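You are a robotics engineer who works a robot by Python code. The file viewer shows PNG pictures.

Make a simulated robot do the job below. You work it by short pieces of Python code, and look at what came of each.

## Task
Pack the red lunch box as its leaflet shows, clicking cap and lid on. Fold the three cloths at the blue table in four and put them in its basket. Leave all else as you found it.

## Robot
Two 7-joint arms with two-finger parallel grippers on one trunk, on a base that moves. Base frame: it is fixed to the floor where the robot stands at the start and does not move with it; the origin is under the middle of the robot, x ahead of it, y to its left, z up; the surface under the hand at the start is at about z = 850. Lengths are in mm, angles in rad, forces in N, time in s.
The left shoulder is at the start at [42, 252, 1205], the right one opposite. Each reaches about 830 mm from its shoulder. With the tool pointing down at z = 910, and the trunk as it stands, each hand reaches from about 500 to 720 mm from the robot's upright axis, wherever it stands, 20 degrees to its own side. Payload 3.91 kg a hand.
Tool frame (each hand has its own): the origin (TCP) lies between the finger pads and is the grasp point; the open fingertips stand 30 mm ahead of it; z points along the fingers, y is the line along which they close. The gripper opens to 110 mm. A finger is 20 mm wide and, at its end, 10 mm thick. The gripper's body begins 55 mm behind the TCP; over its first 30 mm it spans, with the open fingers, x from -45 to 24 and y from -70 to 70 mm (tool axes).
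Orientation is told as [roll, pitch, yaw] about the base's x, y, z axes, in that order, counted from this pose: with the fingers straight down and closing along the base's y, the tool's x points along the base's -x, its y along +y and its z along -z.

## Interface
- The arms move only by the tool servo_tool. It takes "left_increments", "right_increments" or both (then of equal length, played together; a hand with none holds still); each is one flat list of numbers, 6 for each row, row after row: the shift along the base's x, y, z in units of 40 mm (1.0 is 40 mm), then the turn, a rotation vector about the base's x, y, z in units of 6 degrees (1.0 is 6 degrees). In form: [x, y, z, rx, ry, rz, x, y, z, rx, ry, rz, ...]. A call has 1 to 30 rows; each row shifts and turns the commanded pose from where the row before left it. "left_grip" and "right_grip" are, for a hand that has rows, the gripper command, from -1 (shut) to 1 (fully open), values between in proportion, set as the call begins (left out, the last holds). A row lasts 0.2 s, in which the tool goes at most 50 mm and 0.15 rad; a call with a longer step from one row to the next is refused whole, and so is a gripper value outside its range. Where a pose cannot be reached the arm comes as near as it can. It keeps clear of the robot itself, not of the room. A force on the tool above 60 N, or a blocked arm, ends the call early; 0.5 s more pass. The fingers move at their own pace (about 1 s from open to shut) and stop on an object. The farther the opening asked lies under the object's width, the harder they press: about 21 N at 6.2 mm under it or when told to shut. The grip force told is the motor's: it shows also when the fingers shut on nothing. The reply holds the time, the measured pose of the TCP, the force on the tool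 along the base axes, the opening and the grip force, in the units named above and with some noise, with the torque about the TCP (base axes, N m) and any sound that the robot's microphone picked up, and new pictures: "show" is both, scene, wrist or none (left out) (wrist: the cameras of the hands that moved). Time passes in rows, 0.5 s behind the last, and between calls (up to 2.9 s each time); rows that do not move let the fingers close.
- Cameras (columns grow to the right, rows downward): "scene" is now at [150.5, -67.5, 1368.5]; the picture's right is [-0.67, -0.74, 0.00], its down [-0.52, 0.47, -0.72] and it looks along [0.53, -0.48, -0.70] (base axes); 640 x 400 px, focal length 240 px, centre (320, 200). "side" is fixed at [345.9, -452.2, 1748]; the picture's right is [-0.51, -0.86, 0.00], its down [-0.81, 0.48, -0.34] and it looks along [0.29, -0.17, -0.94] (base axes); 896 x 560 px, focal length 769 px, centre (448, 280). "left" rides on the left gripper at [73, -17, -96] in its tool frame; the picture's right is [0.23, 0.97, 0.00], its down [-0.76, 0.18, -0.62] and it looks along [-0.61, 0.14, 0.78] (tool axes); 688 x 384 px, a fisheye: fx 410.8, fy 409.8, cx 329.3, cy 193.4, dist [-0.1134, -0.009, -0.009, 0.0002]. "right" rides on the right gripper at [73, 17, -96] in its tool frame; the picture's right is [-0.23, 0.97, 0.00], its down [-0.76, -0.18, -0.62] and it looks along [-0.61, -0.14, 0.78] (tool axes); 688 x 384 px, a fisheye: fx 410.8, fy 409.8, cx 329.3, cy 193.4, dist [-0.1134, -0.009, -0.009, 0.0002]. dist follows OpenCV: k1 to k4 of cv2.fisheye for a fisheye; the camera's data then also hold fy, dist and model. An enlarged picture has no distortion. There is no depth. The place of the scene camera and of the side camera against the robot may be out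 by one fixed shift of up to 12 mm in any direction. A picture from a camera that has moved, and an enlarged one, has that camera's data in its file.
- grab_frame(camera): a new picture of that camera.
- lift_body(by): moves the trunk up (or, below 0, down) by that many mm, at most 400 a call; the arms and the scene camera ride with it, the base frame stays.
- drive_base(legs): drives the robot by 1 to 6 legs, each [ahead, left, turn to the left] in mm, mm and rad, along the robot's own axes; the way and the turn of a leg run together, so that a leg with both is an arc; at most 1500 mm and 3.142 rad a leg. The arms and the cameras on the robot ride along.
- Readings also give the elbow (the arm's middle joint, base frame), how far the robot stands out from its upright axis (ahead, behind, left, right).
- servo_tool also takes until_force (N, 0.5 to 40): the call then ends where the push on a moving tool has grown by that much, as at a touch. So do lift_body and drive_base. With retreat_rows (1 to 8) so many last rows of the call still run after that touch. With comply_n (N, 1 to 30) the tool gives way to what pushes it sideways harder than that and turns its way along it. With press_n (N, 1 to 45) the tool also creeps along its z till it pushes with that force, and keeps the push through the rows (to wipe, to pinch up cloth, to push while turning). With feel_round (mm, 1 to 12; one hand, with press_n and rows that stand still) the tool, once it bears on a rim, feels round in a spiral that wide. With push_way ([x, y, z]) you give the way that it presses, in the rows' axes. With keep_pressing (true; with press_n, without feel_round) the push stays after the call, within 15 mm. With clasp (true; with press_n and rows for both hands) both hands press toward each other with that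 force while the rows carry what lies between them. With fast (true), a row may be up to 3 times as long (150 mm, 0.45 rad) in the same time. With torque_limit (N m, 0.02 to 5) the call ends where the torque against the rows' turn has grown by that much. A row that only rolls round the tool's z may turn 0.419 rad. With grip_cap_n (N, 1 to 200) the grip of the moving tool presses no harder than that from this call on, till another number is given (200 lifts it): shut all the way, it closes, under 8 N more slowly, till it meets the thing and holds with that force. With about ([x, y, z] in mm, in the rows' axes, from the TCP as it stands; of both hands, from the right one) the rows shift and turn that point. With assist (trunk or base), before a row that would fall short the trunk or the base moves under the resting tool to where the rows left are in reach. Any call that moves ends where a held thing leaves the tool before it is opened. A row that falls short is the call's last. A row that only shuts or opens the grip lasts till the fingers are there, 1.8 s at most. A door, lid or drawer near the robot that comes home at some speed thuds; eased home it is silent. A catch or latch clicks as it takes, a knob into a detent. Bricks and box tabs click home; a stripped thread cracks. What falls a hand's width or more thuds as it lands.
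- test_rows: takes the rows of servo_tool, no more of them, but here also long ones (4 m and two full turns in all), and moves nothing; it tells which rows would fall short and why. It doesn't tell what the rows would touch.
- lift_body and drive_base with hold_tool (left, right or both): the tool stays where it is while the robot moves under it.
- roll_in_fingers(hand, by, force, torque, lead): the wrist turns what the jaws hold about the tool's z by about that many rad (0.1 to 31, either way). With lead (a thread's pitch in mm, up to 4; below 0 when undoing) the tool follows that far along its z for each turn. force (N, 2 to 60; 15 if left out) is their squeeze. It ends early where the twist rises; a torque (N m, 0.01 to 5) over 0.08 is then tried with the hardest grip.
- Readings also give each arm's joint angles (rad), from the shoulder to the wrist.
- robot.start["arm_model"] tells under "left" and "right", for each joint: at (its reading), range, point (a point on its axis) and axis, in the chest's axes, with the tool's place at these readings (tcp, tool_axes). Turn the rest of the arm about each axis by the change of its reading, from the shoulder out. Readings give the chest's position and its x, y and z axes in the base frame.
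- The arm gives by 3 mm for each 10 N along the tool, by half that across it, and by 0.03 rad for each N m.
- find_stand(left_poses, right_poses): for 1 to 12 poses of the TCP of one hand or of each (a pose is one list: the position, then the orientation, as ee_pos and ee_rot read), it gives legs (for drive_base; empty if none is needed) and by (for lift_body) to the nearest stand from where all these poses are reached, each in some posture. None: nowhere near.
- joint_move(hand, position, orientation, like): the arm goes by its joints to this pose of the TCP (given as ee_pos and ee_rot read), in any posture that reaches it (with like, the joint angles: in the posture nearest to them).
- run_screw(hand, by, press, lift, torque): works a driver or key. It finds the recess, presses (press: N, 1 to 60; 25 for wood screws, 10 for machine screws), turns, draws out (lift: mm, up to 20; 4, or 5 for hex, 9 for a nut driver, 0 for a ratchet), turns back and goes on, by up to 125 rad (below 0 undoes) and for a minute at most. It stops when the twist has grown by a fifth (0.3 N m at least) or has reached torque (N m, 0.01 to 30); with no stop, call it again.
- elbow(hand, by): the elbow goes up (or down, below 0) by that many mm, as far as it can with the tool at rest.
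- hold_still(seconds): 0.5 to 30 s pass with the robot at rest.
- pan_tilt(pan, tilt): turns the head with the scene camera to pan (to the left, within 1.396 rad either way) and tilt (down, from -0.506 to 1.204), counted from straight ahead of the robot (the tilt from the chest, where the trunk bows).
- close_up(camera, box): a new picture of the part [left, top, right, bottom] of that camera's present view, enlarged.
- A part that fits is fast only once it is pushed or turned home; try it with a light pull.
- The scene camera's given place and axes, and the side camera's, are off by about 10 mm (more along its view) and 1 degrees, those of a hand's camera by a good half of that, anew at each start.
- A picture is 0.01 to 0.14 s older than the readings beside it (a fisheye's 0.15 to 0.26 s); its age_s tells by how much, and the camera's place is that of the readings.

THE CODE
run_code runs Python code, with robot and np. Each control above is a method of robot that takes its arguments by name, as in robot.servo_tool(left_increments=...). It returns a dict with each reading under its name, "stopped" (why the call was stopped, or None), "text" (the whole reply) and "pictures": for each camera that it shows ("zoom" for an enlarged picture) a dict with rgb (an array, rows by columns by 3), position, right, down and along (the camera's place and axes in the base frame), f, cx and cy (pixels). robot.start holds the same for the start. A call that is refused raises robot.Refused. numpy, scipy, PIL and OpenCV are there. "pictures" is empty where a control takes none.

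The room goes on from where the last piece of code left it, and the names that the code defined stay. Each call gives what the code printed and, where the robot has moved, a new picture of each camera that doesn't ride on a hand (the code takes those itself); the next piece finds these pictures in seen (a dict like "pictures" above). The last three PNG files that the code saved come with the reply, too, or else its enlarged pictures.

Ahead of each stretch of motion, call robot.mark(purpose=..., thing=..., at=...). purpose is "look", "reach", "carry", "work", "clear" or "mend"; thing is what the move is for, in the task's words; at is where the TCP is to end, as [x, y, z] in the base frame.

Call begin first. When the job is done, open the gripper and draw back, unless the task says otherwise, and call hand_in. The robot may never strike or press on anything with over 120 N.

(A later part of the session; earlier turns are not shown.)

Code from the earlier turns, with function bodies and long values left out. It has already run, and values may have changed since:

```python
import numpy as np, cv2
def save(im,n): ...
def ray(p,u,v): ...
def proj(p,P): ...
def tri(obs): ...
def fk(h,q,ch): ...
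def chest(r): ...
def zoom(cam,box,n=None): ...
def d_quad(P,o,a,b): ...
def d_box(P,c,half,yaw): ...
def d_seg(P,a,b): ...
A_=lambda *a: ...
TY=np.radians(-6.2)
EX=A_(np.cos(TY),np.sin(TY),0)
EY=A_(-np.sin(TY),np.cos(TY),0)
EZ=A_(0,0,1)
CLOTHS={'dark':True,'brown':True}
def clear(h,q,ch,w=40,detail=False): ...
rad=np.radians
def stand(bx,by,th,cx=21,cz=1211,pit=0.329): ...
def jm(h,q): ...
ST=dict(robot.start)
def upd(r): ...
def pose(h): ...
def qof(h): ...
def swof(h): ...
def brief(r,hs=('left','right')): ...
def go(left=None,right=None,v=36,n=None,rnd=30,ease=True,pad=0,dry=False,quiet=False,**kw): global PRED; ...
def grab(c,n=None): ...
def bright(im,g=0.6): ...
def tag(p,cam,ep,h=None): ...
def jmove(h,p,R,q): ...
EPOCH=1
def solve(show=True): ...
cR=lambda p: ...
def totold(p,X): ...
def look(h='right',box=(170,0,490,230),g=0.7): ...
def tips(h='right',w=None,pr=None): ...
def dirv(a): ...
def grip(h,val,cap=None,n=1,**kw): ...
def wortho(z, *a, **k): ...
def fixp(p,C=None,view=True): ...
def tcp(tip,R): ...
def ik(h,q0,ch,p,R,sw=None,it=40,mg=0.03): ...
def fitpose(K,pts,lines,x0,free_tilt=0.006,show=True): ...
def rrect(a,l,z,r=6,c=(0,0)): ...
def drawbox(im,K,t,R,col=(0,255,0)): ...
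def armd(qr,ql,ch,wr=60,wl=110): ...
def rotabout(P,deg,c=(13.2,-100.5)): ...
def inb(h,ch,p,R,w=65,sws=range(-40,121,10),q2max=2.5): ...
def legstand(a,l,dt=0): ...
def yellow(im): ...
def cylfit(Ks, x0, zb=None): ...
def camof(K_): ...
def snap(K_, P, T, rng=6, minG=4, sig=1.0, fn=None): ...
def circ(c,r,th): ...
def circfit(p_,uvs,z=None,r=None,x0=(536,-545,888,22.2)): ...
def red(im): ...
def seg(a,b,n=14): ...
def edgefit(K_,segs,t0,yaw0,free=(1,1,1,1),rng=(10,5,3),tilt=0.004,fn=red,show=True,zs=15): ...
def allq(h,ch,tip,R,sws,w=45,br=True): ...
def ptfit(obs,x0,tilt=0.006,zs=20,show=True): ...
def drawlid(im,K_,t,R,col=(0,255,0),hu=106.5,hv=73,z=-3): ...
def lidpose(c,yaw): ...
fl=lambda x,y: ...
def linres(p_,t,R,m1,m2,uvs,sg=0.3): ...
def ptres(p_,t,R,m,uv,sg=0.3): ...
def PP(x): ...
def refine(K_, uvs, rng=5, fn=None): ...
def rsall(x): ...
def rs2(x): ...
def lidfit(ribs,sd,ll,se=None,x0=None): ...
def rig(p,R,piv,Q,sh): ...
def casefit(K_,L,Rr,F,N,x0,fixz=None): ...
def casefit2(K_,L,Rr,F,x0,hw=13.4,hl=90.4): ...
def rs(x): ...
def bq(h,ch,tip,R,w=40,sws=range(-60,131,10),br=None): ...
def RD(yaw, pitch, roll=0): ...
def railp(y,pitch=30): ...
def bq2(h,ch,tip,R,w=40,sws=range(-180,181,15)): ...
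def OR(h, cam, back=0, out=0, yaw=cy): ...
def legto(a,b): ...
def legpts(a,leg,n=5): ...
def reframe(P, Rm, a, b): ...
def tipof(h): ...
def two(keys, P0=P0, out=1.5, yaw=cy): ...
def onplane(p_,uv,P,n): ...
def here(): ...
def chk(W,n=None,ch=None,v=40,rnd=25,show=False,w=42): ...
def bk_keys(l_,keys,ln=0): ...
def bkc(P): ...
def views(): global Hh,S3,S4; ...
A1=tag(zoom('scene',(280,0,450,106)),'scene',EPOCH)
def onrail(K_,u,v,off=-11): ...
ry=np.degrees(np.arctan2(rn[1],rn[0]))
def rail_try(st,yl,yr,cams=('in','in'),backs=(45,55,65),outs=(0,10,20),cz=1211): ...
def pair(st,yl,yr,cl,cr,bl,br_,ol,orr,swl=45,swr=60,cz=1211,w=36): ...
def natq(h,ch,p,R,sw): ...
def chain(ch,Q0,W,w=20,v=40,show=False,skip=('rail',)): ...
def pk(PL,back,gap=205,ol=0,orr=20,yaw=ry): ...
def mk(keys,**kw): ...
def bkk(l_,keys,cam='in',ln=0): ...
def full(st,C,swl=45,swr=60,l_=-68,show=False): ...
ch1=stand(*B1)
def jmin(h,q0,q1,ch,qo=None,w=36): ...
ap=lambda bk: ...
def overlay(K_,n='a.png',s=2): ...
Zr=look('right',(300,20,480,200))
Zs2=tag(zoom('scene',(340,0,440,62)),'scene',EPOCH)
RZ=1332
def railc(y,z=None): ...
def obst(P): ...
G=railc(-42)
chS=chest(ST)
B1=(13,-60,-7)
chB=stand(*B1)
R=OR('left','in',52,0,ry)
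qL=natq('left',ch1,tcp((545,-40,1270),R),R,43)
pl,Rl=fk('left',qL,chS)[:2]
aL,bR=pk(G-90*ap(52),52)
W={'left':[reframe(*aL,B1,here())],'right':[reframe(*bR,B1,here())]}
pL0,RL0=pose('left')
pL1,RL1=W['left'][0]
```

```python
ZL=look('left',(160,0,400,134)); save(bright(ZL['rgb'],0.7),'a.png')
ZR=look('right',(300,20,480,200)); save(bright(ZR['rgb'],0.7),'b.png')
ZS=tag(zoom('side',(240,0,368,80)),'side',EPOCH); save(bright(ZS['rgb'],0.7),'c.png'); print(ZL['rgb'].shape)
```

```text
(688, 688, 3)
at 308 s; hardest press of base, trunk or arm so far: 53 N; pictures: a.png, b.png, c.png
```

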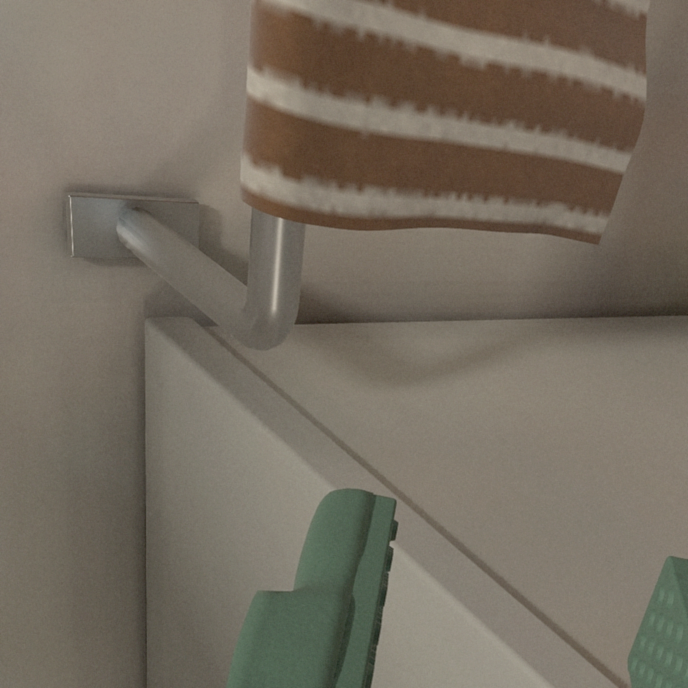

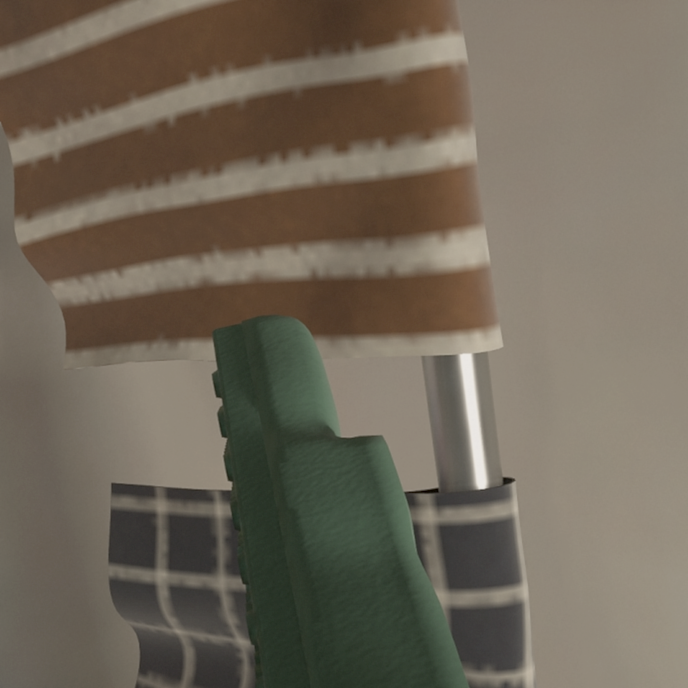

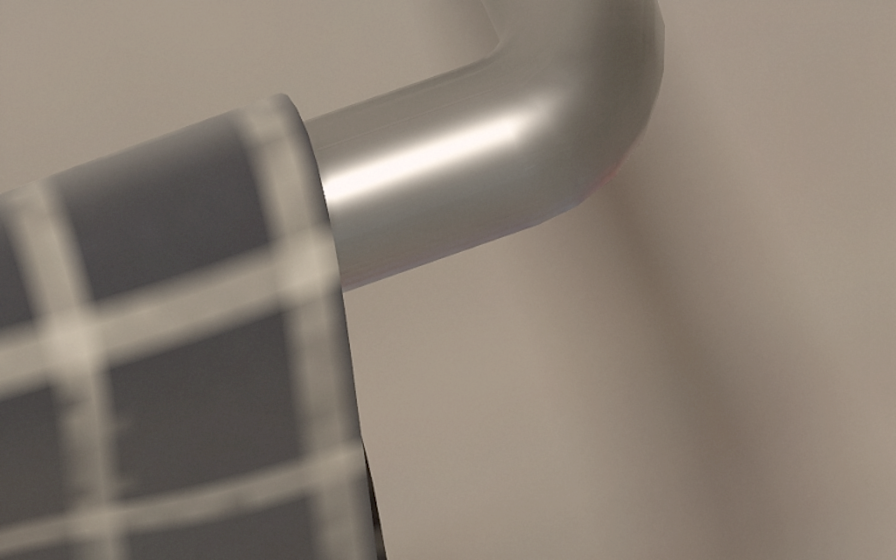

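```python
from scipy.optimize import least_squares
RO=[(camof(ZL),277,222),(camof(ZL),272,300),(camof(ZR),456,355),(camof(ZR),470,488),(camof(Zr),467,272),(camof(ZS),325,205),(camof(ZS),500,148),(camof(Zs2),260,-3),(camof(A1),90,24),(camof(A1),620,22)]
def rline(x): return A_(x[0],-280,x[1]),dirv(x[2]+90)
def rres(x,O=RO):
    P,d=rline(x); o=[]
    for c,u,v in O:
        n=np.cross(ray(c,u,v),d); n/=np.linalg.norm(n); o.append((P-c['position'])@n)
    return np.array(o+[(x[2]+6.5)*3])
f=least_squares(rres,[730,1332,-6.5]); print(f.x.round(1),f.fun.round(1))
def online(c,u,v,x=None):
    P,d=rline(f.x if x is None else x); r_=ray(c,u,v); t=np.linalg.lstsq(np.array([d,-r_]).T,c['position']-P,rcond=None)[0]; return (P+t[0]*d).round(1)
print('brown L',online(camof(ZL),277,216),'R',online(camof(ZR),456,354),'dark L',online(camof(ZR),470,489),'dark R',online(camof(ZS),328,205),'corner',online(camof(ZL),268,325))
print('scene',online(camof(A1),124,24),online(camof(A1),595,22))
```

```text
[ 711.5 1330.4   -4.5] [ 1.7  1.6  0.2  1.8  0.5 -2.  -1.2 -0.3 -1.4 -1.3  5.9]
brown L [ 731.5  -26.4 1330.4] R [ 712.9 -261.9 1330.4] dark L [ 710.2 -295.8 1330.4] dark R [ 691.7 -530.6 1330.4] corner [ 734.     4.4 1330.4]
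scene [ 731.7  -24.3 1330.4] [ 713.1 -259.4 1330.4]
at 308 s; hardest press of base, trunk or arm so far: 53 N; pictures: none, as the robot has not moved
```

```python
def edges(Z,v,u0,u1):
    g=cv2.GaussianBlur(Z['rgb'].astype(np.float32),(0,0),1)[v-4:v+5,u0:u1].mean(0).sum(1); return np.round(np.gradient(g)).astype(int)
print(edges(ZL,240,240,315)); print(edges(ZR,400,418,505))
def dist(c,a,b,D): 
    r1,r2=ray(c,*a),ray(c,*b); d=dirv(-5.5+90); n1=np.cross(r1,d);n2=np.cross(r2,d); an=np.arccos(n1@n2/np.linalg.norm(n1)/np.linalg.norm(n2)); pd=D/2/np.sin(an/2)
    m=(r1+r2)/2; return (c['position']+m*pd/np.linalg.norm(np.cross(m,d))).round(1)
for D in(17,17.5,18): print(D,dist(camof(ZL),(250.5,240),(303,240),D),dist(camof(ZR),(428,400),(493,400),D),dist(camof(ZS),(400,90),(400,271),D))
```

```text
[  1   1   1   0  -1   0   1  -1 -12 -24 -21  -4   7   5   1   0   0   0
   2   3   4   5   5   4   3   3   3   2   1   1   1   3   5  11  20  33
  42  40  19 -13 -40 -49 -42 -29 -17 -10  -6  -4  -3  -2  -2   0   1   1
   1   1  -1  -2  -2  -2  -1   1   7  17  21  14   5   0  -2  -1   1   1
   0   0   0]
[  0   0   0   0   0   0  -3 -12 -24 -26 -17  -5   1   3   2   0  -2  -5
  -7  -9  -9  -8  -6  -3  -2  -2  -2  -1  -1  -1  -1  -2  -1   1   2   3
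   5   6   8  10  13  18  25  34  47  63  79  82  62  32  10   2   0   0
  -1  -6 -23 -50 -74 -81 -72 -52 -31 -15  -5  -1   1   1   0  -1  -1   0
   3   9  15  17  11   4   0   0  -1  -1  -1   0   0   0  -1]
17 [ 775.1  -11.8 1304.9] [ 745.8 -284.4 1309.5] [ 730.6 -547.5 1283.5]
17.5 [ 784.5  -10.  1299.8] [ 755.2 -287.5 1304. ] [ 741.8 -550.3 1269.5]
18 [ 793.9   -8.3 1294.7] [ 764.6 -290.6 1298.4] [ 753.  -553.  1255.5]
at 308 s; hardest press of base, trunk or arm so far: 53 N; pictures: none, as the robot has not moved
```

```python
ry=-5.8; rn=dirv(ry); rl=dirv(ry+90); RZ=1328
def railc(y,z=None): return A_(713+(y+280)*np.tan(rad(5.5)),y,RZ if z is None else z)
G=railc(-42); chS=chest(ST)
p,R=pose('left'); e0=fk('left',qof('left'),chS)[2][3]
for sw in(55,50,45,40):
    q=natq('left',chS,p,R,sw); print(sw,q.round(2),(fk('left',q,chS)[2][3]-e0).round())
    chain(chB,{'left':q},{'left':[pk(G,52)[0]]},w=38)
print(ST['left_elbow'],e0.round())
```

```text
55 [ 2.74  0.25 -2.    1.18 -1.45  1.14 -0.66] [-26.  -9.  30.]
   left err 0 {'cab': 38, 'rail': 22, 'self': 68, 'brown': 39} jm 0.25 [ 2.6   0.2  -2.04  1.05 -1.5   1.04 -0.68] sw 56
50 [ 2.79  0.23 -2.08  1.18 -1.38  1.09 -0.67] [-35. -13.  39.]
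   left err 0 {'cab': 38, 'rail': 22, 'self': 68, 'brown': 39} jm 0.21 [ 2.64  0.18 -2.12  1.05 -1.42  0.99 -0.69] sw 51
45 [ 2.83  0.21 -2.16  1.18 -1.3   1.04 -0.68] [-44. -19.  47.]
   left err 0 {'cab': 38, 'rail': 22, 'self': 67, 'brown': 39} jm 0.17 [ 2.68  0.15 -2.2   1.05 -1.34  0.95 -0.7 ] sw 46
40 [ 2.87  0.18 -2.24  1.18 -1.22  1.   -0.7 ] [-53. -26.  55.]
   left err 0 {'cab': 38, 'rail': 22, 'self': 65, 'brown': 39} jm 0.13 [ 2.71  0.13 -2.28  1.05 -1.26  0.9  -0.71] sw 41
[213.9, 248.1, 1414.1] [ 214.  248. 1414.]
at 308 s; hardest press of base, trunk or arm so far: 53 N; pictures: none, as the robot has not moved
```

```python
r=upd(robot.elbow(hand='left',by=42)); brief(r,('left',))
for s_ in legpts(here(),legto(here(),B1),3): print(np.round(s_),clear('left',qof('left'),stand(*s_),38,True),clear('right',qof('right'),stand(*s_),38,True))
for h in('left','right'):
    p,R=fk(h,qof(h),chB)[:2]; t=p+30*R[:,2]; print(h,'tip at B1',t.round(),'rel rail',((t-railc(t[1]))@rn).round(),(t[2]-RZ).round())
assert swof('left')<58
r=upd(robot.drive_base(legs=[legto(here(),(B1[0]-3,B1[1],B1[2]))])); brief(r); print(here())
ZL=look('left',(160,0,480,230)); save(bright(ZL['rgb'],0.7),'a.png')
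ZR=look('right',(200,0,520,230)); save(bright(ZR['rgb'],0.7),'b.png')
```

```text
t 308.7 stopped: None
  left [527.8, -7.7, 1406.3] [-52.3  -0.4  83.2] w 38.4 gf 0.1 F [-0.1, -0.6, -0.3] T [0.05, -0.05, 0.06] sw 50 [ 2.79  0.23 -2.08  1.18 -1.38  1.1  -0.67] {'cab': 71, 'self': 79}
  * hardest press of base, trunk or arm so far : 53 N
  * stops so far : 2
[-77. -43.  -7.] {'cab': 73, 'self': 79} {}
[-32. -52.  -7.] {'cab': 74, 'self': 79} {}
[ 13. -60.  -7.] {'cab': 76, 'self': 79} {}
left tip at B1 [ 680.  -37. 1387.] rel rail -56.0 59.0
right tip at B1 [ 655. -241. 1386.] rel rail -61.0 58.0
t 310.6 stopped: None
  left [660.8, -29.3, 1406.1] [-52.3  -0.3  83.4] w 38.4 gf 0.1 F [-0.4, -0.3, -0.4] T [0.01, -0.06, 0.04] sw 50 [ 2.79  0.23 -2.07  1.18 -1.39  1.1  -0.67] {'cab': 75, 'self': 79}
  right [637.1, -243.3, 1405.0] [ 53.8  12.2 -80.6] w 37.7 gf 0.0 F [-0.5, 1.4, 0.3] T [-0.12, -0.01, -0.18] sw 61 [ 2.74  0.4  -2.01  1.24 -1.17  0.87 -0.92] {}
  * hardest press of base, trunk or arm so far : 53 N
  * stops so far : 2
(15.0, -59.1, np.float64(-6.875493541569878))
at 311 s; hardest press of base, trunk or arm so far: 53 N; pictures: scene, side, a.png, b.png
```

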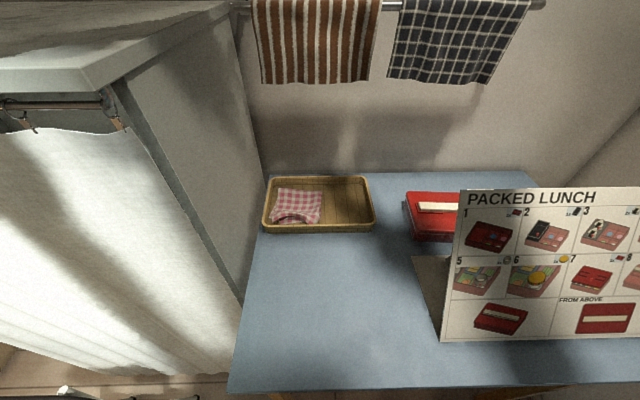

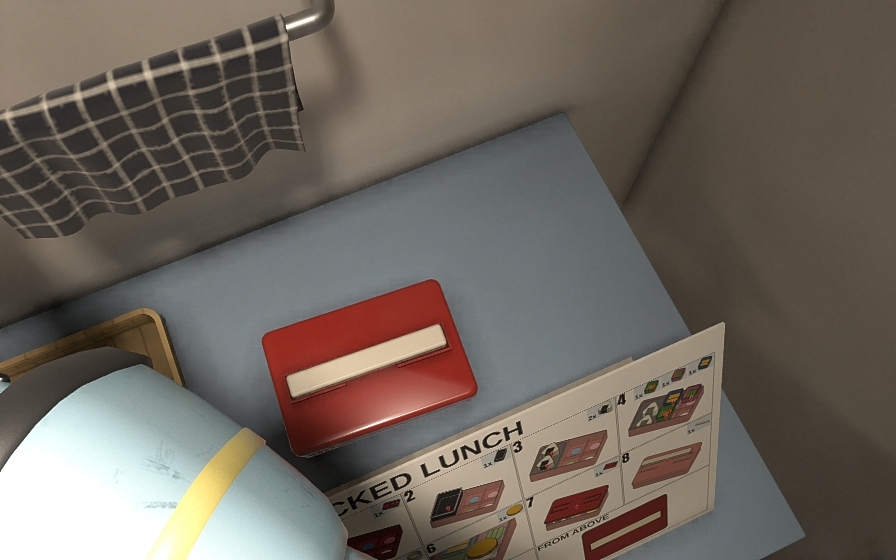

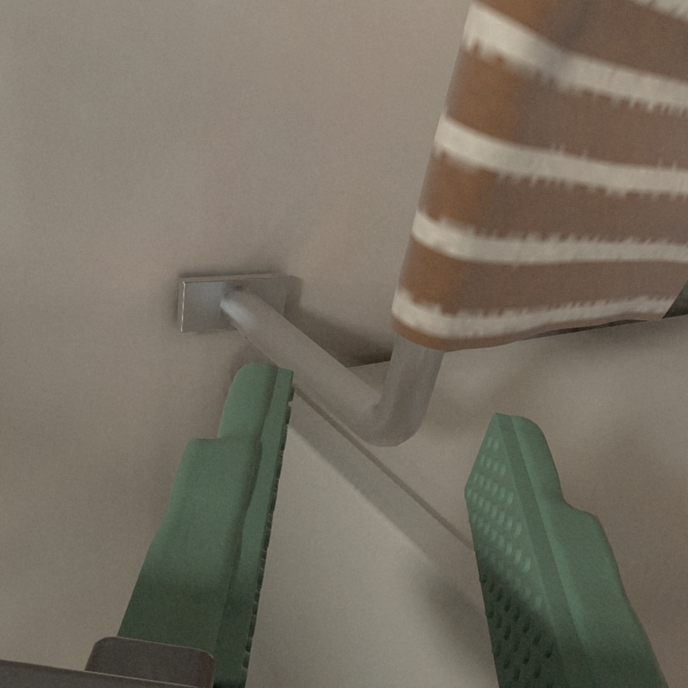

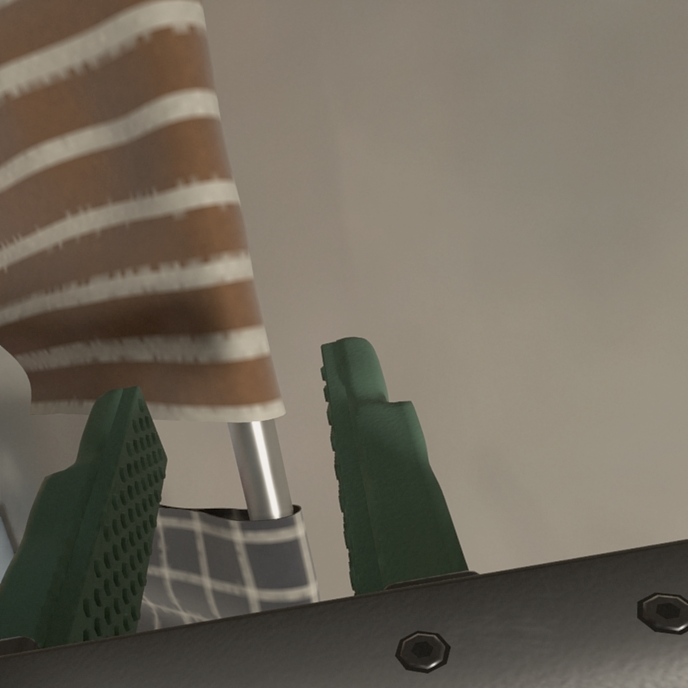

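```python
XL,e=tri([(RO[0][0],277,216),(camof(ZL),420,345)]); print('L edge',XL,e)
print('corner',tri([(RO[0][0],268,325),(camof(ZL),391,420)]))
XR,e=tri([(RO[2][0],456,354),(camof(ZR),252,422)]); print('R edge',XR,e)
print('dark L',tri([(RO[2][0],470,489),(camof(ZR),271,517)]))
ZL2=look('left',(300,80,400,160)); save(bright(ZL2['rgb'],0.7),'a.png')
ZR2=look('right',(270,90,370,170)); save(bright(ZR2['rgb'],0.7),'b.png')
Sx=tag(zoom('scene',(225,0,405,112)),'scene',EPOCH); save(bright(Sx['rgb'],0.7),'c.png')
print(tipof('left'),tipof('right'))
```

```text
L edge [ 730.4  -25.3 1330. ] [1.3 1.3]
corner (array([ 742.7,    6.9, 1324.8]), array([0., 0.]))
R edge [ 718.9 -262.7 1326.7] [0.9 0.9]
dark L (array([ 715.2, -297.4, 1325. ]), array([0.8, 0.8]))
[ 684.39449194  -31.92820866 1387.75899487] [ 660.37425922 -235.65705521 1387.68254486]
at 311 s; hardest press of base, trunk or arm so far: 53 N; pictures: a.png, b.png, c.png
```

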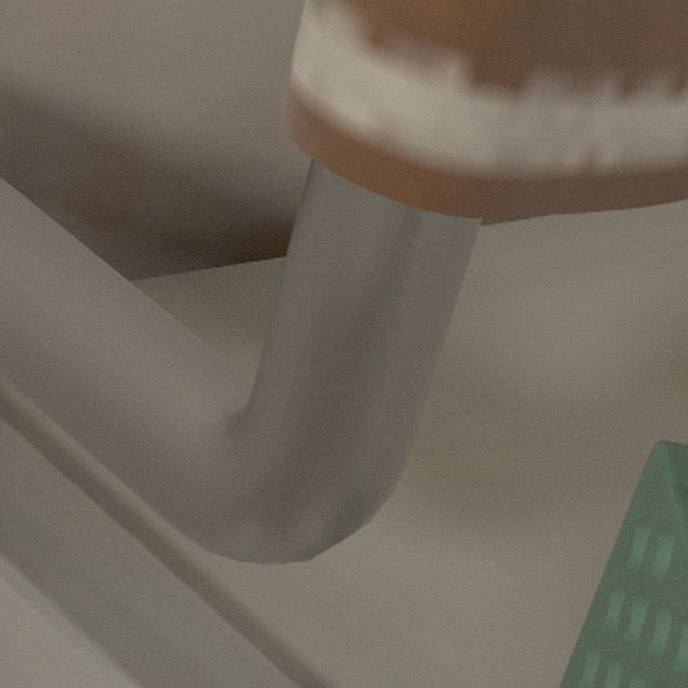

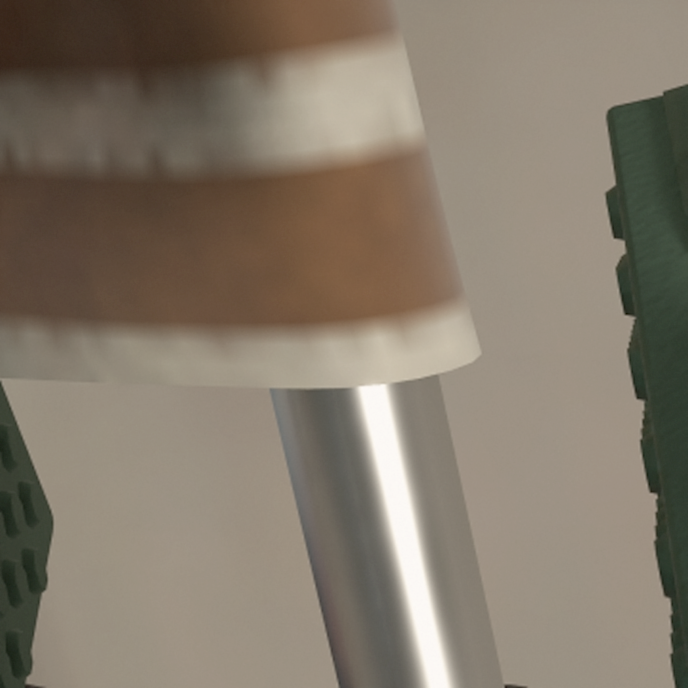

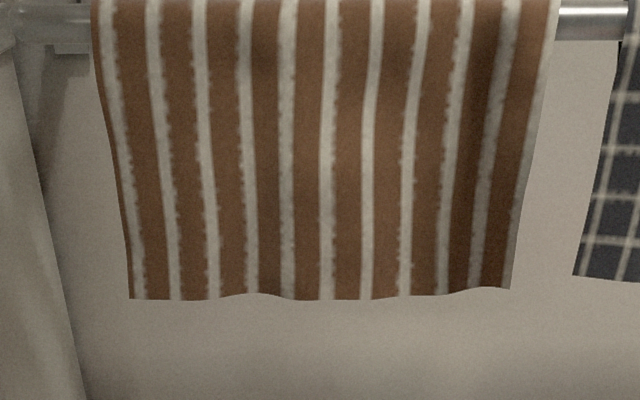

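```python
def fitrail(obs,y0,yaw=-5.8,D=None):
    d=dirv(yaw+90)
    def rs(x):
        P=A_(x[0],y0,x[1]); o=[]
        for c,u,v in obs:
            n=np.cross(ray(c,u,v),d); n/=np.linalg.norm(n); o.append(abs((P-c['position'])@n)-x[2]/2)
        return o+([] if D is None else [x[2]-D])
    best=None
    for z0 in(1322,1326,1330):
        x0=railc(y0)[0]+(1328-z0)*1.2; g=least_squares(rs,[x0+3,z0,16])
        if best is None or (g.cost<best.cost and g.x[2]>10): best=g
    return best.x.round(1),best.fun.round(1)
oL=[(camof(ZL2),287,256),(camof(ZL2),254,395),(camof(ZL2),477,240),(camof(ZL2),425,410),(RO[0][0],249.5,240),(RO[0][0],306,240)]
oR=[(camof(ZR2),272,395),(camof(ZR2),336,680),(camof(ZR2),441,380),(camof(ZR2),503,680),(RO[2][0],426.5,400),(RO[2][0],492.5,400)]
print(fitrail(oL,-26),fitrail(oL,-26,D=16)); print(fitrail(oR,-263),fitrail(oR,-263,D=16))
for D in(15.5,16): print(dist(camof(ZL2),(287,256),(477,240),D),dist(camof(ZR2),(272,395),(441,380),D))
print('hems',tri([(camof(Sx),510,290),(camof(ZR),32,414)]),tri([(camof(Sx),510,290),(RO[2][0],65,368)]),tri([(camof(Sx),130,298),(RO[0][0],600,244)]))
```

```text
(array([ 734.2, 1326.3,   15.4]), array([-0. , -0.3, -0.1, -0.1,  0.3,  0.3])) (array([ 734.4, 1326.2,   15.7]), array([-0.1, -0.4, -0.2, -0.2,  0.2,  0.1, -0.3]))
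(array([ 718.5, 1326.1,   15.8]), array([-0.4,  0.4,  0.4, -0.3, -0. , -0. ])) (array([ 718.6, 1326. ,   15.9]), array([-0.4,  0.4,  0.3, -0.4, -0.1, -0.1, -0.1]))
[ 737.2  -16.6 1324.1] [ 716.  -260.7 1329.4]
[ 742.   -14.1 1319.1] [ 721.1 -262.6 1323.9]
hems (array([ 706.2, -246.6, 1208.2]), array([1.3, 1.3])) (array([ 703.7, -247.4, 1208.6]), array([2.9, 2.9])) (array([ 721. ,  -21.2, 1207.9]), array([3.2, 3.2]))
at 311 s; hardest press of base, trunk or arm so far: 53 N; pictures: none, as the robot has not moved
```

```python
GL=A_(734,-42,1325.5); GR=A_(720,-246,1326)
RL=OR('left','in',52,0,ry); RR=OR('right','in',52,20,ry)
def rk(d,up=0): return {'left':[(tcp(GL+d*ap(52)+up*EZ,RL),RL)],'right':[(tcp(GR+d*ap(52)+up*EZ,RR),RR)]}
W=rk(-22); Q=chk(W,w=38)
r=go(**W,v=25,pad=1)
ZL=look('left',(230,40,450,200)); ZR=look('right',(210,40,430,200))
def showrail(Z,Gc,h,n):
    c=camof(Z); im=bright(Z['rgb'],0.7).copy()
    for P,col in tips(h): cv2.polylines(im,[(proj(c,np.array(P))*16).astype(np.int32)],True,col,1,cv2.LINE_AA,4)
    d=Gc-c['position']; n_=np.cross(d,rl); n_/=np.linalg.norm(n_)
    for s in(-8,8): cv2.polylines(im,[(proj(c,np.array([Gc+s*n_+t*rl for t in(-50,50)]))*16).astype(np.int32)],False,(0,255,255),1,cv2.LINE_AA,4)
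    for t in(-10,10): cv2.polylines(im,[(proj(c,np.array([Gc+t*rl+11*(np.cos(a)*EZ-np.sin(a)*rn) for a in np.linspace(-0.6,2.2,12)]))*16).astype(np.int32)],False,(255,255,0),1,cv2.LINE_AA,4)
    save(im,n)
showrail(ZL,GL,'left','a.png'); showrail(ZR,GR,'right','b.png')
```

```text
left n 4 err 0 min {'cab': 45, 'self': 72, 'rail': 39, 'brown': 58} jm 0.20 end [ 2.7   0.2  -2.12  1.15 -1.44  1.02 -0.62] sw 50
right n 4 err 0 min {'rail': 35, 'brown': 52, 'dark': 62} jm 0.25 end [ 2.61  0.38 -2.02  1.16 -1.18  0.79 -0.99] sw 62
  arms 44
t 312.1 stopped: None
  left [694.1, -37.6, 1356.9] [-52.1  -0.2  84. ] w 38.4 gf 0.1 F [-0.2, -0.5, -0.1] T [0.05, -0.03, 0.06] sw 53 [ 2.67  0.22 -2.05  1.15 -1.5   1.06 -0.62] {'cab': 44, 'rail': 38, 'brown': 57, 'self': 73}
  right [680.7, -252.6, 1356.8] [ 53.7  12.1 -79.6] w 37.7 gf 0.0 F [-0.2, 1.3, 0.1] T [-0.12, 0.0, -0.17] sw 63 [ 2.61  0.38 -2.01  1.15 -1.18  0.8  -1.  ] {'rail': 33, 'dark': 61, 'brown': 50}
  * left joints allow a turn about the tool's z of : [2.269, -3.665]
  * right joints allow a turn about the tool's z of : [4.363, -1.92]
  * hardest press of base, trunk or arm so far : 53 N
  * stops so far : 2
at 312 s; hardest press of base, trunk or arm so far: 53 N; pictures: scene, side, a.png, b.png
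```

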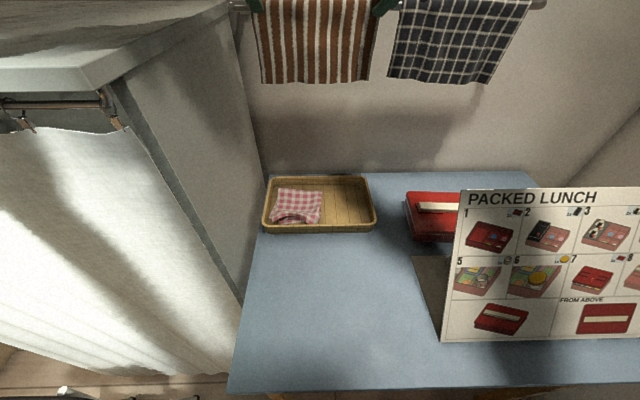

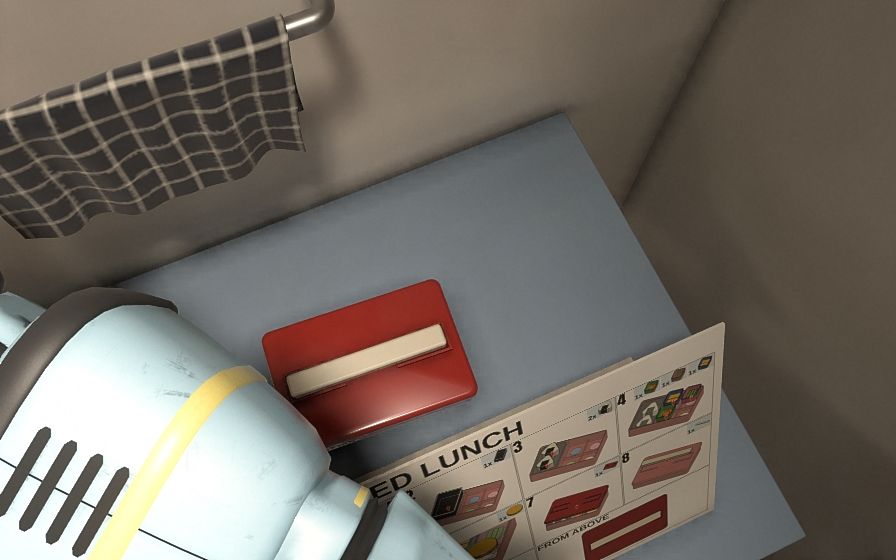

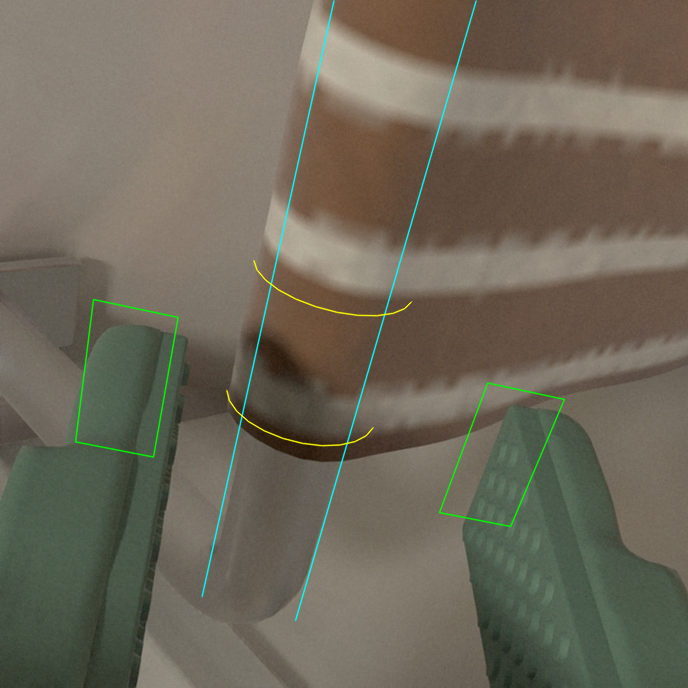

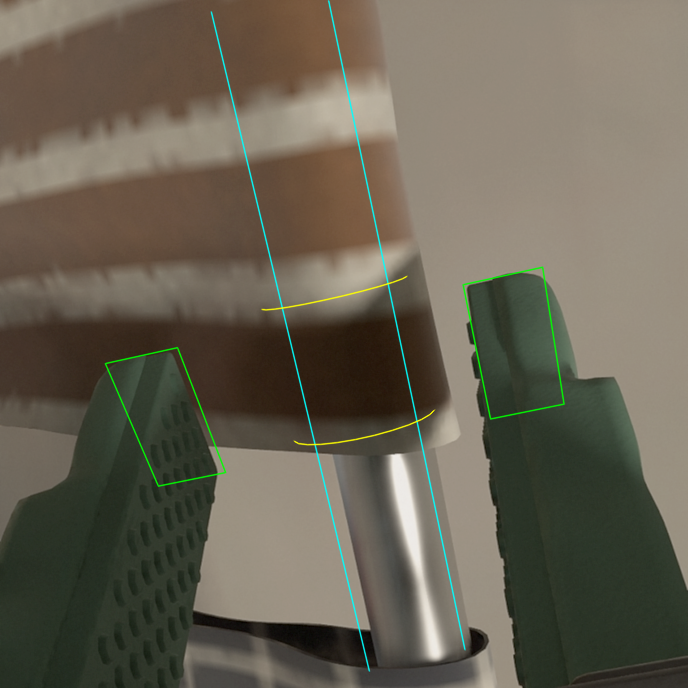

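```python
uu=np.cos(rad(52))*rn+np.sin(rad(52))*EZ
GL=GL+2*uu-3*rl; GR=GR+2.5*uu+1*rl
W=rk(3); Q=chk(W,w=38)
r=go(**W,v=12,until_force=6)
robot.mark(purpose='work',thing='brown cloth',at=[float(x) for x in W['right'][0][0].round()])
r=grip('left',-1,cap=8.5); r=grip('right',-1,cap=8.5)
ZL=look('left',(230,40,450,200)); ZR=look('right',(210,40,430,200)); showrail(ZL,GL,'left','a.png'); showrail(ZR,GR,'right','b.png')
```

```text
left n 3 err 0 min {'cab': 42, 'rail': 18, 'brown': 36, 'self': 66} jm 0.31 end [ 2.61  0.18 -2.06  1.06 -1.5   1.04 -0.65] sw 54
right n 3 err 0 min {'rail': 12, 'dark': 45, 'brown': 31} jm 0.37 end [ 2.55  0.35 -2.    1.07 -1.17  0.79 -1.05] sw 63
  arms 40
t 313.6 stopped: None
  left [713.6, -43.8, 1344.5] [-52.1   0.2  84.4] w 38.4 gf 0.1 F [-0.1, -0.6, 0.0] T [0.06, 0.0, 0.06] sw 54 [ 2.62  0.18 -2.05  1.06 -1.5   1.04 -0.64] {'cab': 43, 'rail': 19, 'brown': 37, 'self': 66}
  right [701.0, -253.2, 1343.1] [ 53.7  12.1 -80.1] w 37.7 gf 0.1 F [-0.2, 1.3, 0.2] T [-0.12, 0.0, -0.16] sw 63 [ 2.56  0.35 -2.    1.07 -1.18  0.79 -1.03] {'rail': 12, 'dark': 45, 'brown': 30}
  * left joints allow a turn about the tool's z of : [2.269, -3.665]
  * right joints allow a turn about the tool's z of : [4.363, -1.92]
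  * hardest press of base, trunk or arm so far : 53 N
  * stops so far : 2
t 315.7 stopped: None
  left [712.5, -43.6, 1347.9] [-52.6   0.2  84.4] w 1.8 gf 12.7 F [-1.8, -0.2, 6.9] T [0.08, -0.2, 0.07] sw 54 [ 2.62  0.18 -2.05  1.06 -1.51  1.03 -0.64] {'cab': 44, 'rail': 14, 'brown': 34, 'self': 66}
  * left_mean force : [-0.91, -0.57, 0.78]
  * right_mean force : [-0.22, 1.32, 0.15]
  * left joints allow a turn about the tool's z of : [2.269, -3.665]
  * hardest press of base, trunk or arm so far : 53 N
  * stops so far : 2
t 317.5 stopped: None
  right [700.4, -253.7, 1344.7] [ 54.3  12.4 -79.8] w 18.4 gf 8.3 F [2.3, 1.9, 2.6] T [-0.05, -0.1, -0.2] sw 64 [ 2.55  0.35 -2.    1.08 -1.18  0.78 -1.04] {'rail': 7, 'dark': 41, 'brown': 26}
  * left_mean force : [-1.84, -0.37, 6.53]
  * right_mean force : [1.07, 1.17, 1.17]
  * right joints allow a turn about the tool's z of : [4.363, -1.92]
  * hardest press of base, trunk or arm so far : 53 N
  * stops so far : 2
at 318 s; hardest press of base, trunk or arm so far: 53 N; pictures: scene, side, a.png, b.png
```

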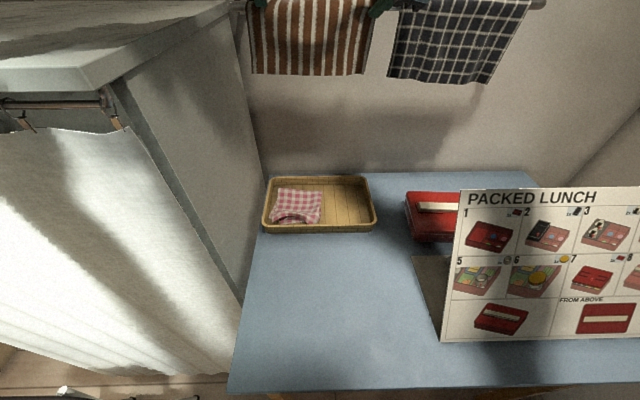

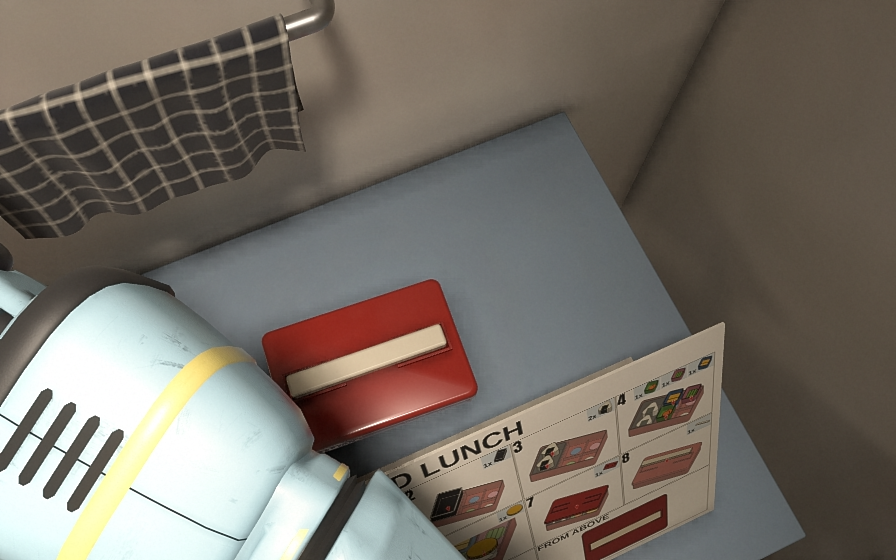

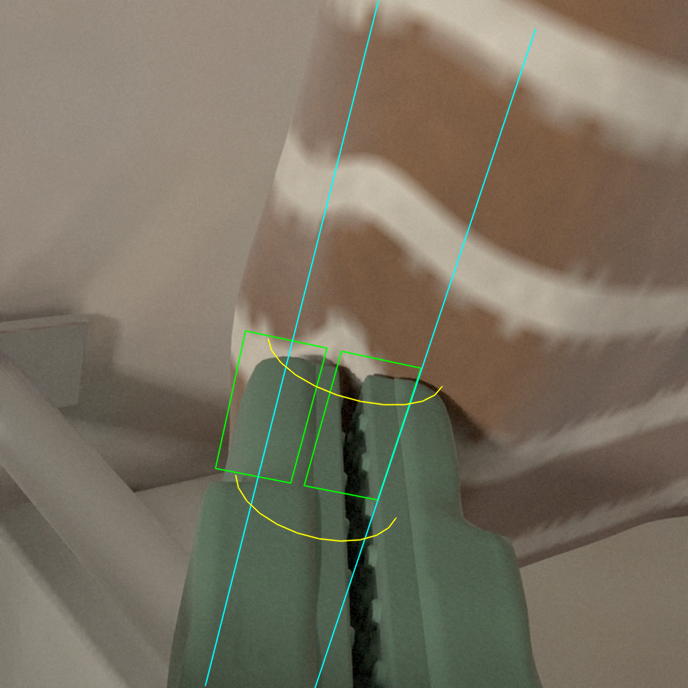

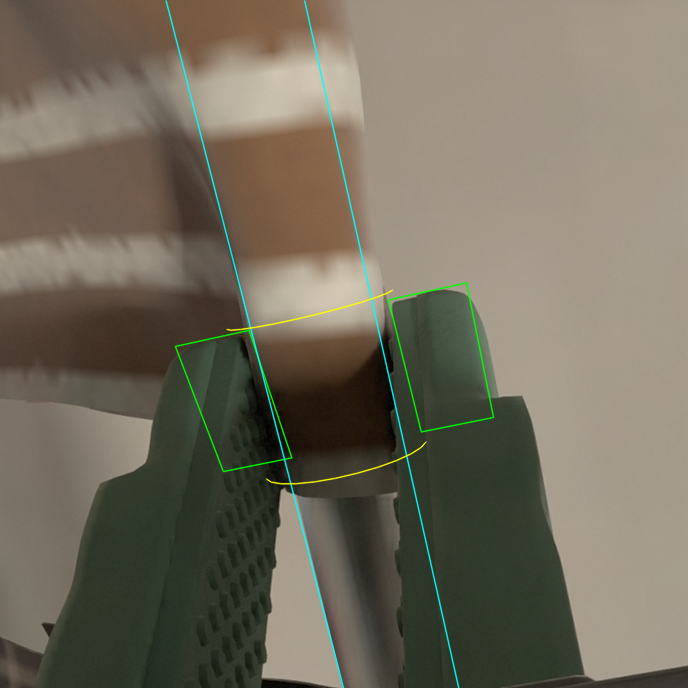

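```python
r=grip('left',-1,cap=200)
r=go(**rk(-22),n=10,ease=False,pad=2)
ZL=look('left',(230,40,450,200)); ZR=look('right',(210,40,430,200)); showrail(ZL,GL,'left','a.png'); showrail(ZR,GR,'right','b.png')
Sx=tag(zoom('scene',(225,0,405,112)),'scene',EPOCH); save(bright(Sx['rgb'],0.7),'c.png')
```

```text
t 318.3 stopped: None
  left [712.5, -43.3, 1347.8] [-52.6   0.2  84.4] w 1.8 gf 12.5 F [-1.5, -0.8, 5.4] T [0.07, -0.17, 0.04] sw 54 [ 2.62  0.18 -2.05  1.07 -1.51  1.03 -0.64] {'cab': 44, 'rail': 14, 'brown': 34, 'self': 67}
  * left_mean force : [-1.54, -0.81, 5.37]
  * right_mean force : [2.07, 1.47, 2.46]
  * left joints allow a turn about the tool's z of : [2.269, -3.665]
  * hardest press of base, trunk or arm so far : 53 N
  * stops so far : 2
t 320.8 stopped: None
  left [695.5, -41.1, 1355.1] [-51.2   0.1  84.4] w 1.8 gf 12.3 F [0.2, -0.8, -0.5] T [0.07, -0.04, 0.07] sw 54 [ 2.65  0.2  -2.04  1.12 -1.49  1.08 -0.62] {'cab': 47, 'rail': 31, 'brown': 51, 'self': 71}
  right [681.9, -250.9, 1357.1] [ 53.4  11.9 -79.9] w 2.3 gf 8.2 F [-0.2, 1.3, 0.1] T [-0.1, -0.01, -0.16] sw 63 [ 2.6   0.37 -2.    1.14 -1.19  0.81 -1.  ] {'rail': 28, 'dark': 57, 'brown': 46}
  * left_mean force : [0.12, -0.73, -0.43]
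  * right_mean force : [-0.22, 1.35, 0.05]
  * left joints allow a turn about the tool's z of : [2.269, -3.665]
  * right joints allow a turn about the tool's z of : [4.363, -1.92]
  * hardest press of base, trunk or arm so far : 53 N
  * stops so far : 2
at 322 s; hardest press of base, trunk or arm so far: 53 N; pictures: scene, side, a.png, b.png, c.png
```

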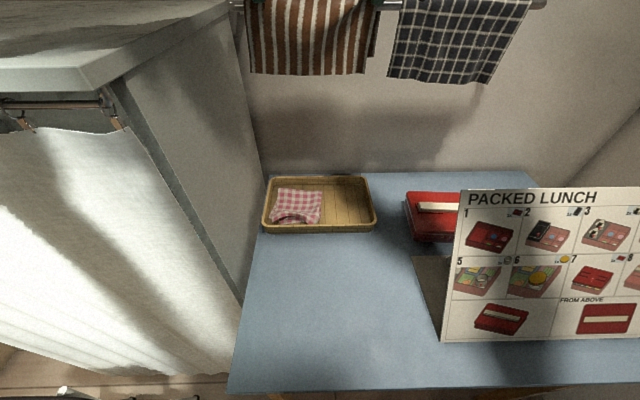

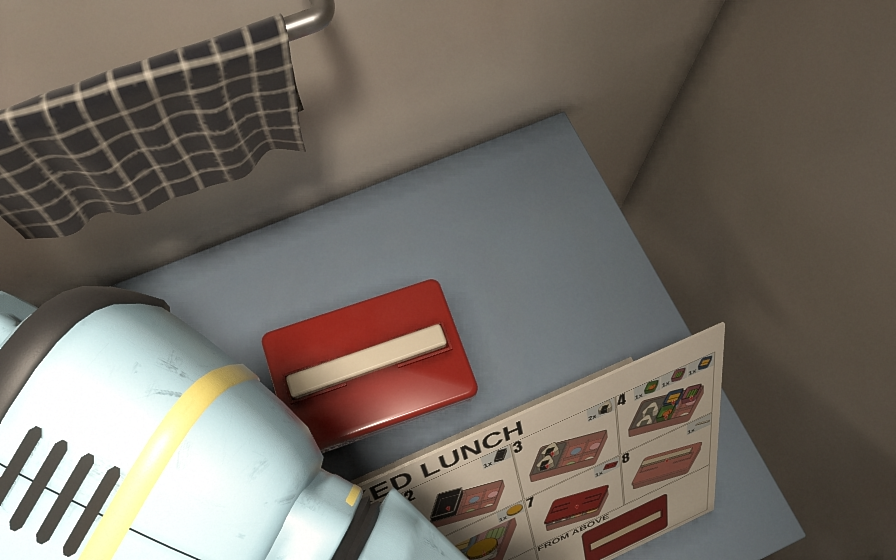

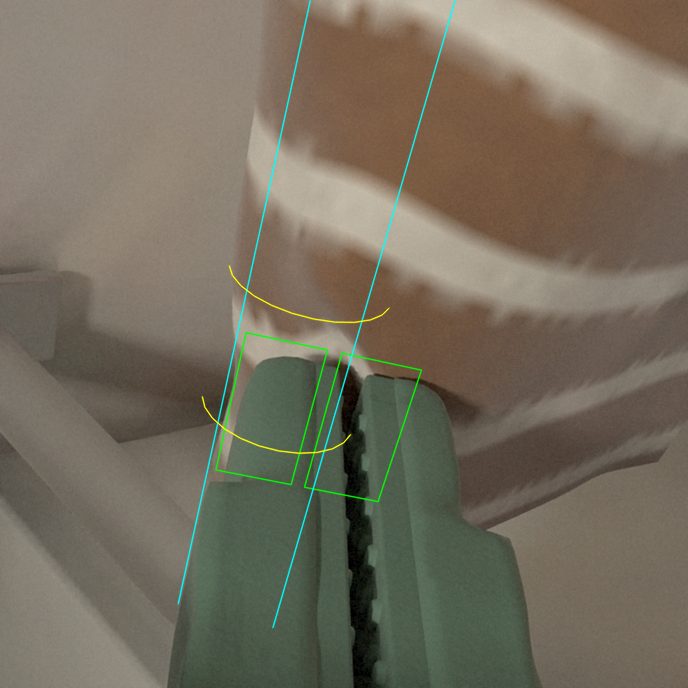

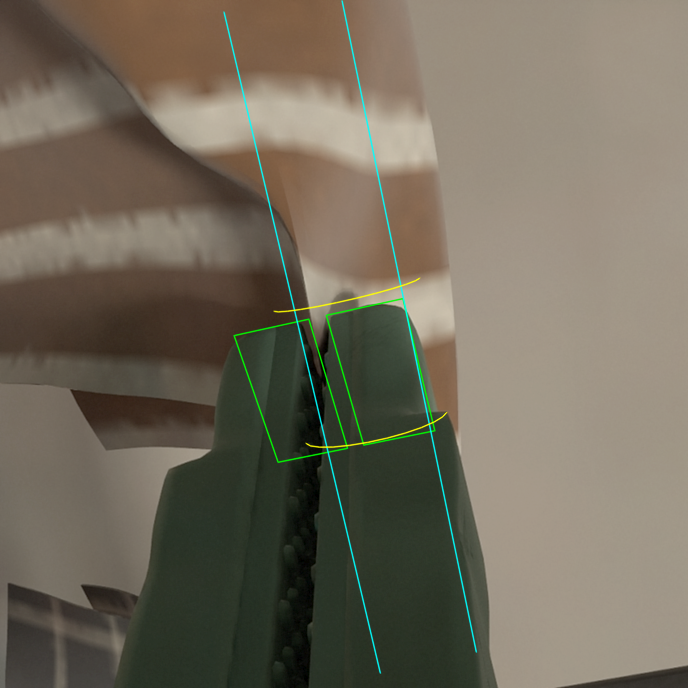

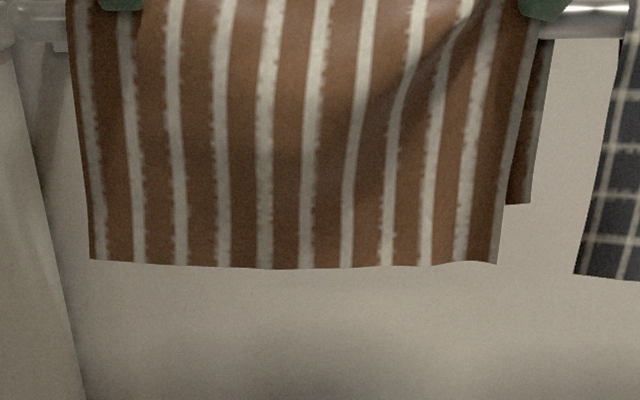

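```python
CLOTHS['brown']=False
gap=np.linalg.norm(tipof('left')-tipof('right')); print(gap,tipof('left'),tipof('right'))
def sweep(st,keys,sws=(45,60,75,90,105),n=3,**kw):
    ch=stand(*st); P=[np.array(list(k[0])+[k[1]],float) for k in keys]
    for i in range(len(P)-1):
        for t in np.linspace(0,1,n+1)[(0 if i==0 else 1):]:
            x=P[i]*(1-t)+P[i+1]*t; a,b=pk(x[:3],x[3],gap=gap,yaw=ry,**kw); s=str(x.round().astype(int))
            for h,pr in(('left',a),('right',b)):
                s+='  '+h[0]+':'
                for sw in sws:
                    q=natq(h,ch,*pr,sw)
                    if q is None: s+='    -  '; continue
                    d=clear(h,q,ch,5,True); k=min(d,key=d.get) if d else ' '; s+=' %3d%s%s '%(d.get(k,80),k[0],'*' if jm(h,q)<0.12 else ' ')
            print(s)
keys=[((600,-45,1385),52),((470,-45,1350),45),((425,-35,1200),38),((425,-15,990),34),((310,0,868),15)]
for C in[(-58,35,-7),(-75,20,-7)]:
    print(C); sweep(C,keys,n=2)
```

```text
200.13471459015537 [ 718.75335935  -43.41917617 1336.28769815] [ 704.96722088 -243.0510473  1339.59864969]
(-58, 35, -7)
[ 600  -45 1385   52]  l:  42s    42s    38s    33s    27s    r:  80 *   80     80     80     80   
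[ 535  -45 1368   48]  l:  58s    56s    51s    44s    34s    r:    -      -    80     80     80   
[ 470  -45 1350   45]  l:  66s*   64s    57s    48s    36s*   r:    -      -    80 *   80     80   
[ 448  -40 1275   42]  l:  65s    68s    61s    52c      -    r:    -      -    80 *   80     80   
[ 425  -35 1200   38]  l:  55s    62c    51c    37c      -    r:    -      -    80 *   80     80   
[ 425  -25 1095   36]  l:  52c    41c    34c    32c    39c*   r:    -    80 *   80     80     80   
[425 -15 990  34]  l:  46c    41c    48c    51c    51c    r:    -    51l*   51l    51l    51l  
[368  -8 929  24]  l:  38s    47c    52c    72s    74s    r:    -    56l*   56l    56l    56l  
[310   0 868  15]  l:  28s    45s    60s    71s    74s    r:    -    60l*   60l    60l    60l  
(-75, 20, -7)
[ 600  -45 1385   52]  l:  43s    42s    40s    35s    29s    r:  80 *   80     80     80     80   
[ 535  -45 1368   48]  l:  60s    59s    55s    48s    39s    r:    -    80 *   80     80     80   
[ 470  -45 1350   45]  l:  69s*   68s    62s    53s    42s*   r:    -      -    80 *   80     80   
[ 448  -40 1275   42]  l:  70c    70c    66s    59c    41c*   r:    -      -    80     80     80   
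[ 425  -35 1200   38]  l:  62c    62c    55c    44c    38c*   r:    -      -    80     80     80   
[ 425  -25 1095   36]  l:  57c    46c    40c    39c    44c    r:    -    80     80     80     80   
[425 -15 990  34]  l:  50c    51c    51c    51c    51c    r:    -    51l    51l    51l    51l  
[368  -8 929  24]  l:  45s    58s    69c    75c    75c    r:    -    56l    56l    56l    56l  
[310   0 868  15]  l:  36s    53s    68s    78s    80     r:    -    60l    60l    60l    60l
at 322 s; hardest press of base, trunk or arm so far: 53 N; pictures: none, as the robot has not moved
```

```python
C=(-68,32,-7)
k1=[((719,-43,1337),52),((690,-42,1365),52),((625,-50,1385),52),((590,-120,1385),52)]
sweep(here(),k1,n=2)
a,b=pk((590,-120,1385),52,gap=gap)
for sw in(55,70,85):
    ql=natq('left',chest(ST),*a,sw); qr_=natq('right',chest(ST),*b,max(sw,70))
    print(sw,[ (clear('left',ql,stand(*s_),5,True),clear('right',qr_,stand(*s_),5,True)) for s_ in legpts(here(),legto(here(),C),3)],fk('left',ql,stand(*C))[0].round())
```

```text
[ 719  -43 1337   52]  l:  32r    32r     9c   -16c   -29c    r:  31r    31r    31r    31r    31r  
[ 704  -42 1351   52]  l:  52r    52r    18c   -12c   -26c    r:  51r    51r    51r    51r    51r  
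[ 690  -42 1365   52]  l:  64c    64c    27c    -7c   -24c    r:  71r    71r    71r    71r    71r  
[ 658  -46 1375   52]  l:  77c*   77c    38c    -1c   -22c    r:  80 *   80     80     80     80   
[ 625  -50 1385   52]  l:  80 *   80     48c     5c   -20c    r:    -    80 *   80     80     80   
[ 608  -85 1385   52]  l:  77s*   77s    43c     1c   -23c    r:    -    80 *   80     80     80   
[ 590 -120 1385   52]  l:  68s*   67s    39c    -1c   -22c    r:    -      -    80 *   80     80   
55 [({'self': 70}, {}), ({'self': 70}, {}), ({'self': 70}, {})] [ 479.  -29. 1404.]
70 [({'cab': 79, 'self': 65}, {}), ({'self': 65}, {}), ({'self': 65}, {})] [ 479.  -29. 1404.]
85 [({'cab': 38, 'self': 57}, {}), ({'cab': 67, 'self': 57}, {}), ({'self': 57}, {})] [ 479.  -29. 1404.]
at 322 s; hardest press of base, trunk or arm so far: 53 N; pictures: none, as the robot has not moved
```

```python
A3=(-112,-40,-7)
keys=[((570,-28,1362),52),((470,-35,1310),46),((425,-30,1180),38),((430,-15,985),34),((318,0,868),18)]
sweep(A3,keys,n=2)
print(legto(here(),A3))
```

```text
[ 570  -28 1362   52]  l:  62c    62c    62c    62c    50c    r:  80     80     80     80     80   
[ 520  -32 1336   49]  l:  58c    58c    58c    58c    53c    r:  80 *   80     80     80     80   
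[ 470  -35 1310   46]  l:  69c*   69c    69c    69c    62c    r:    -    80 *   80     80     80   
[ 448  -32 1245   42]  l:  60c    60c    60c    60c    49c    r:    -    80     80     80     80   
[ 425  -30 1180   38]  l:  57c    57c    57c    55c    51c    r:  80 *   80     80     80     80   
[ 428  -22 1082   36]  l:  57c    57c    54c    55c    57c    r:  80 *   80     80     80     80   
[430 -15 985  34]  l:  48c    48c    48c    48c    48c    r:  47l*   47l    47l    47l    47l  
[374  -8 926  26]  l:  67s    72c    72c    72c    72c    r:  53l*   53l    53l    53l    53l  
[318   0 868  18]  l:  61s    78s    80     80     80     r:  59l*   59l    59l    59l    59l  
[-128.58784857288555, 3.6948222437193547, -0.002173047639603073]
at 322 s; hardest press of base, trunk or arm so far: 53 N; pictures: none, as the robot has not moved
```

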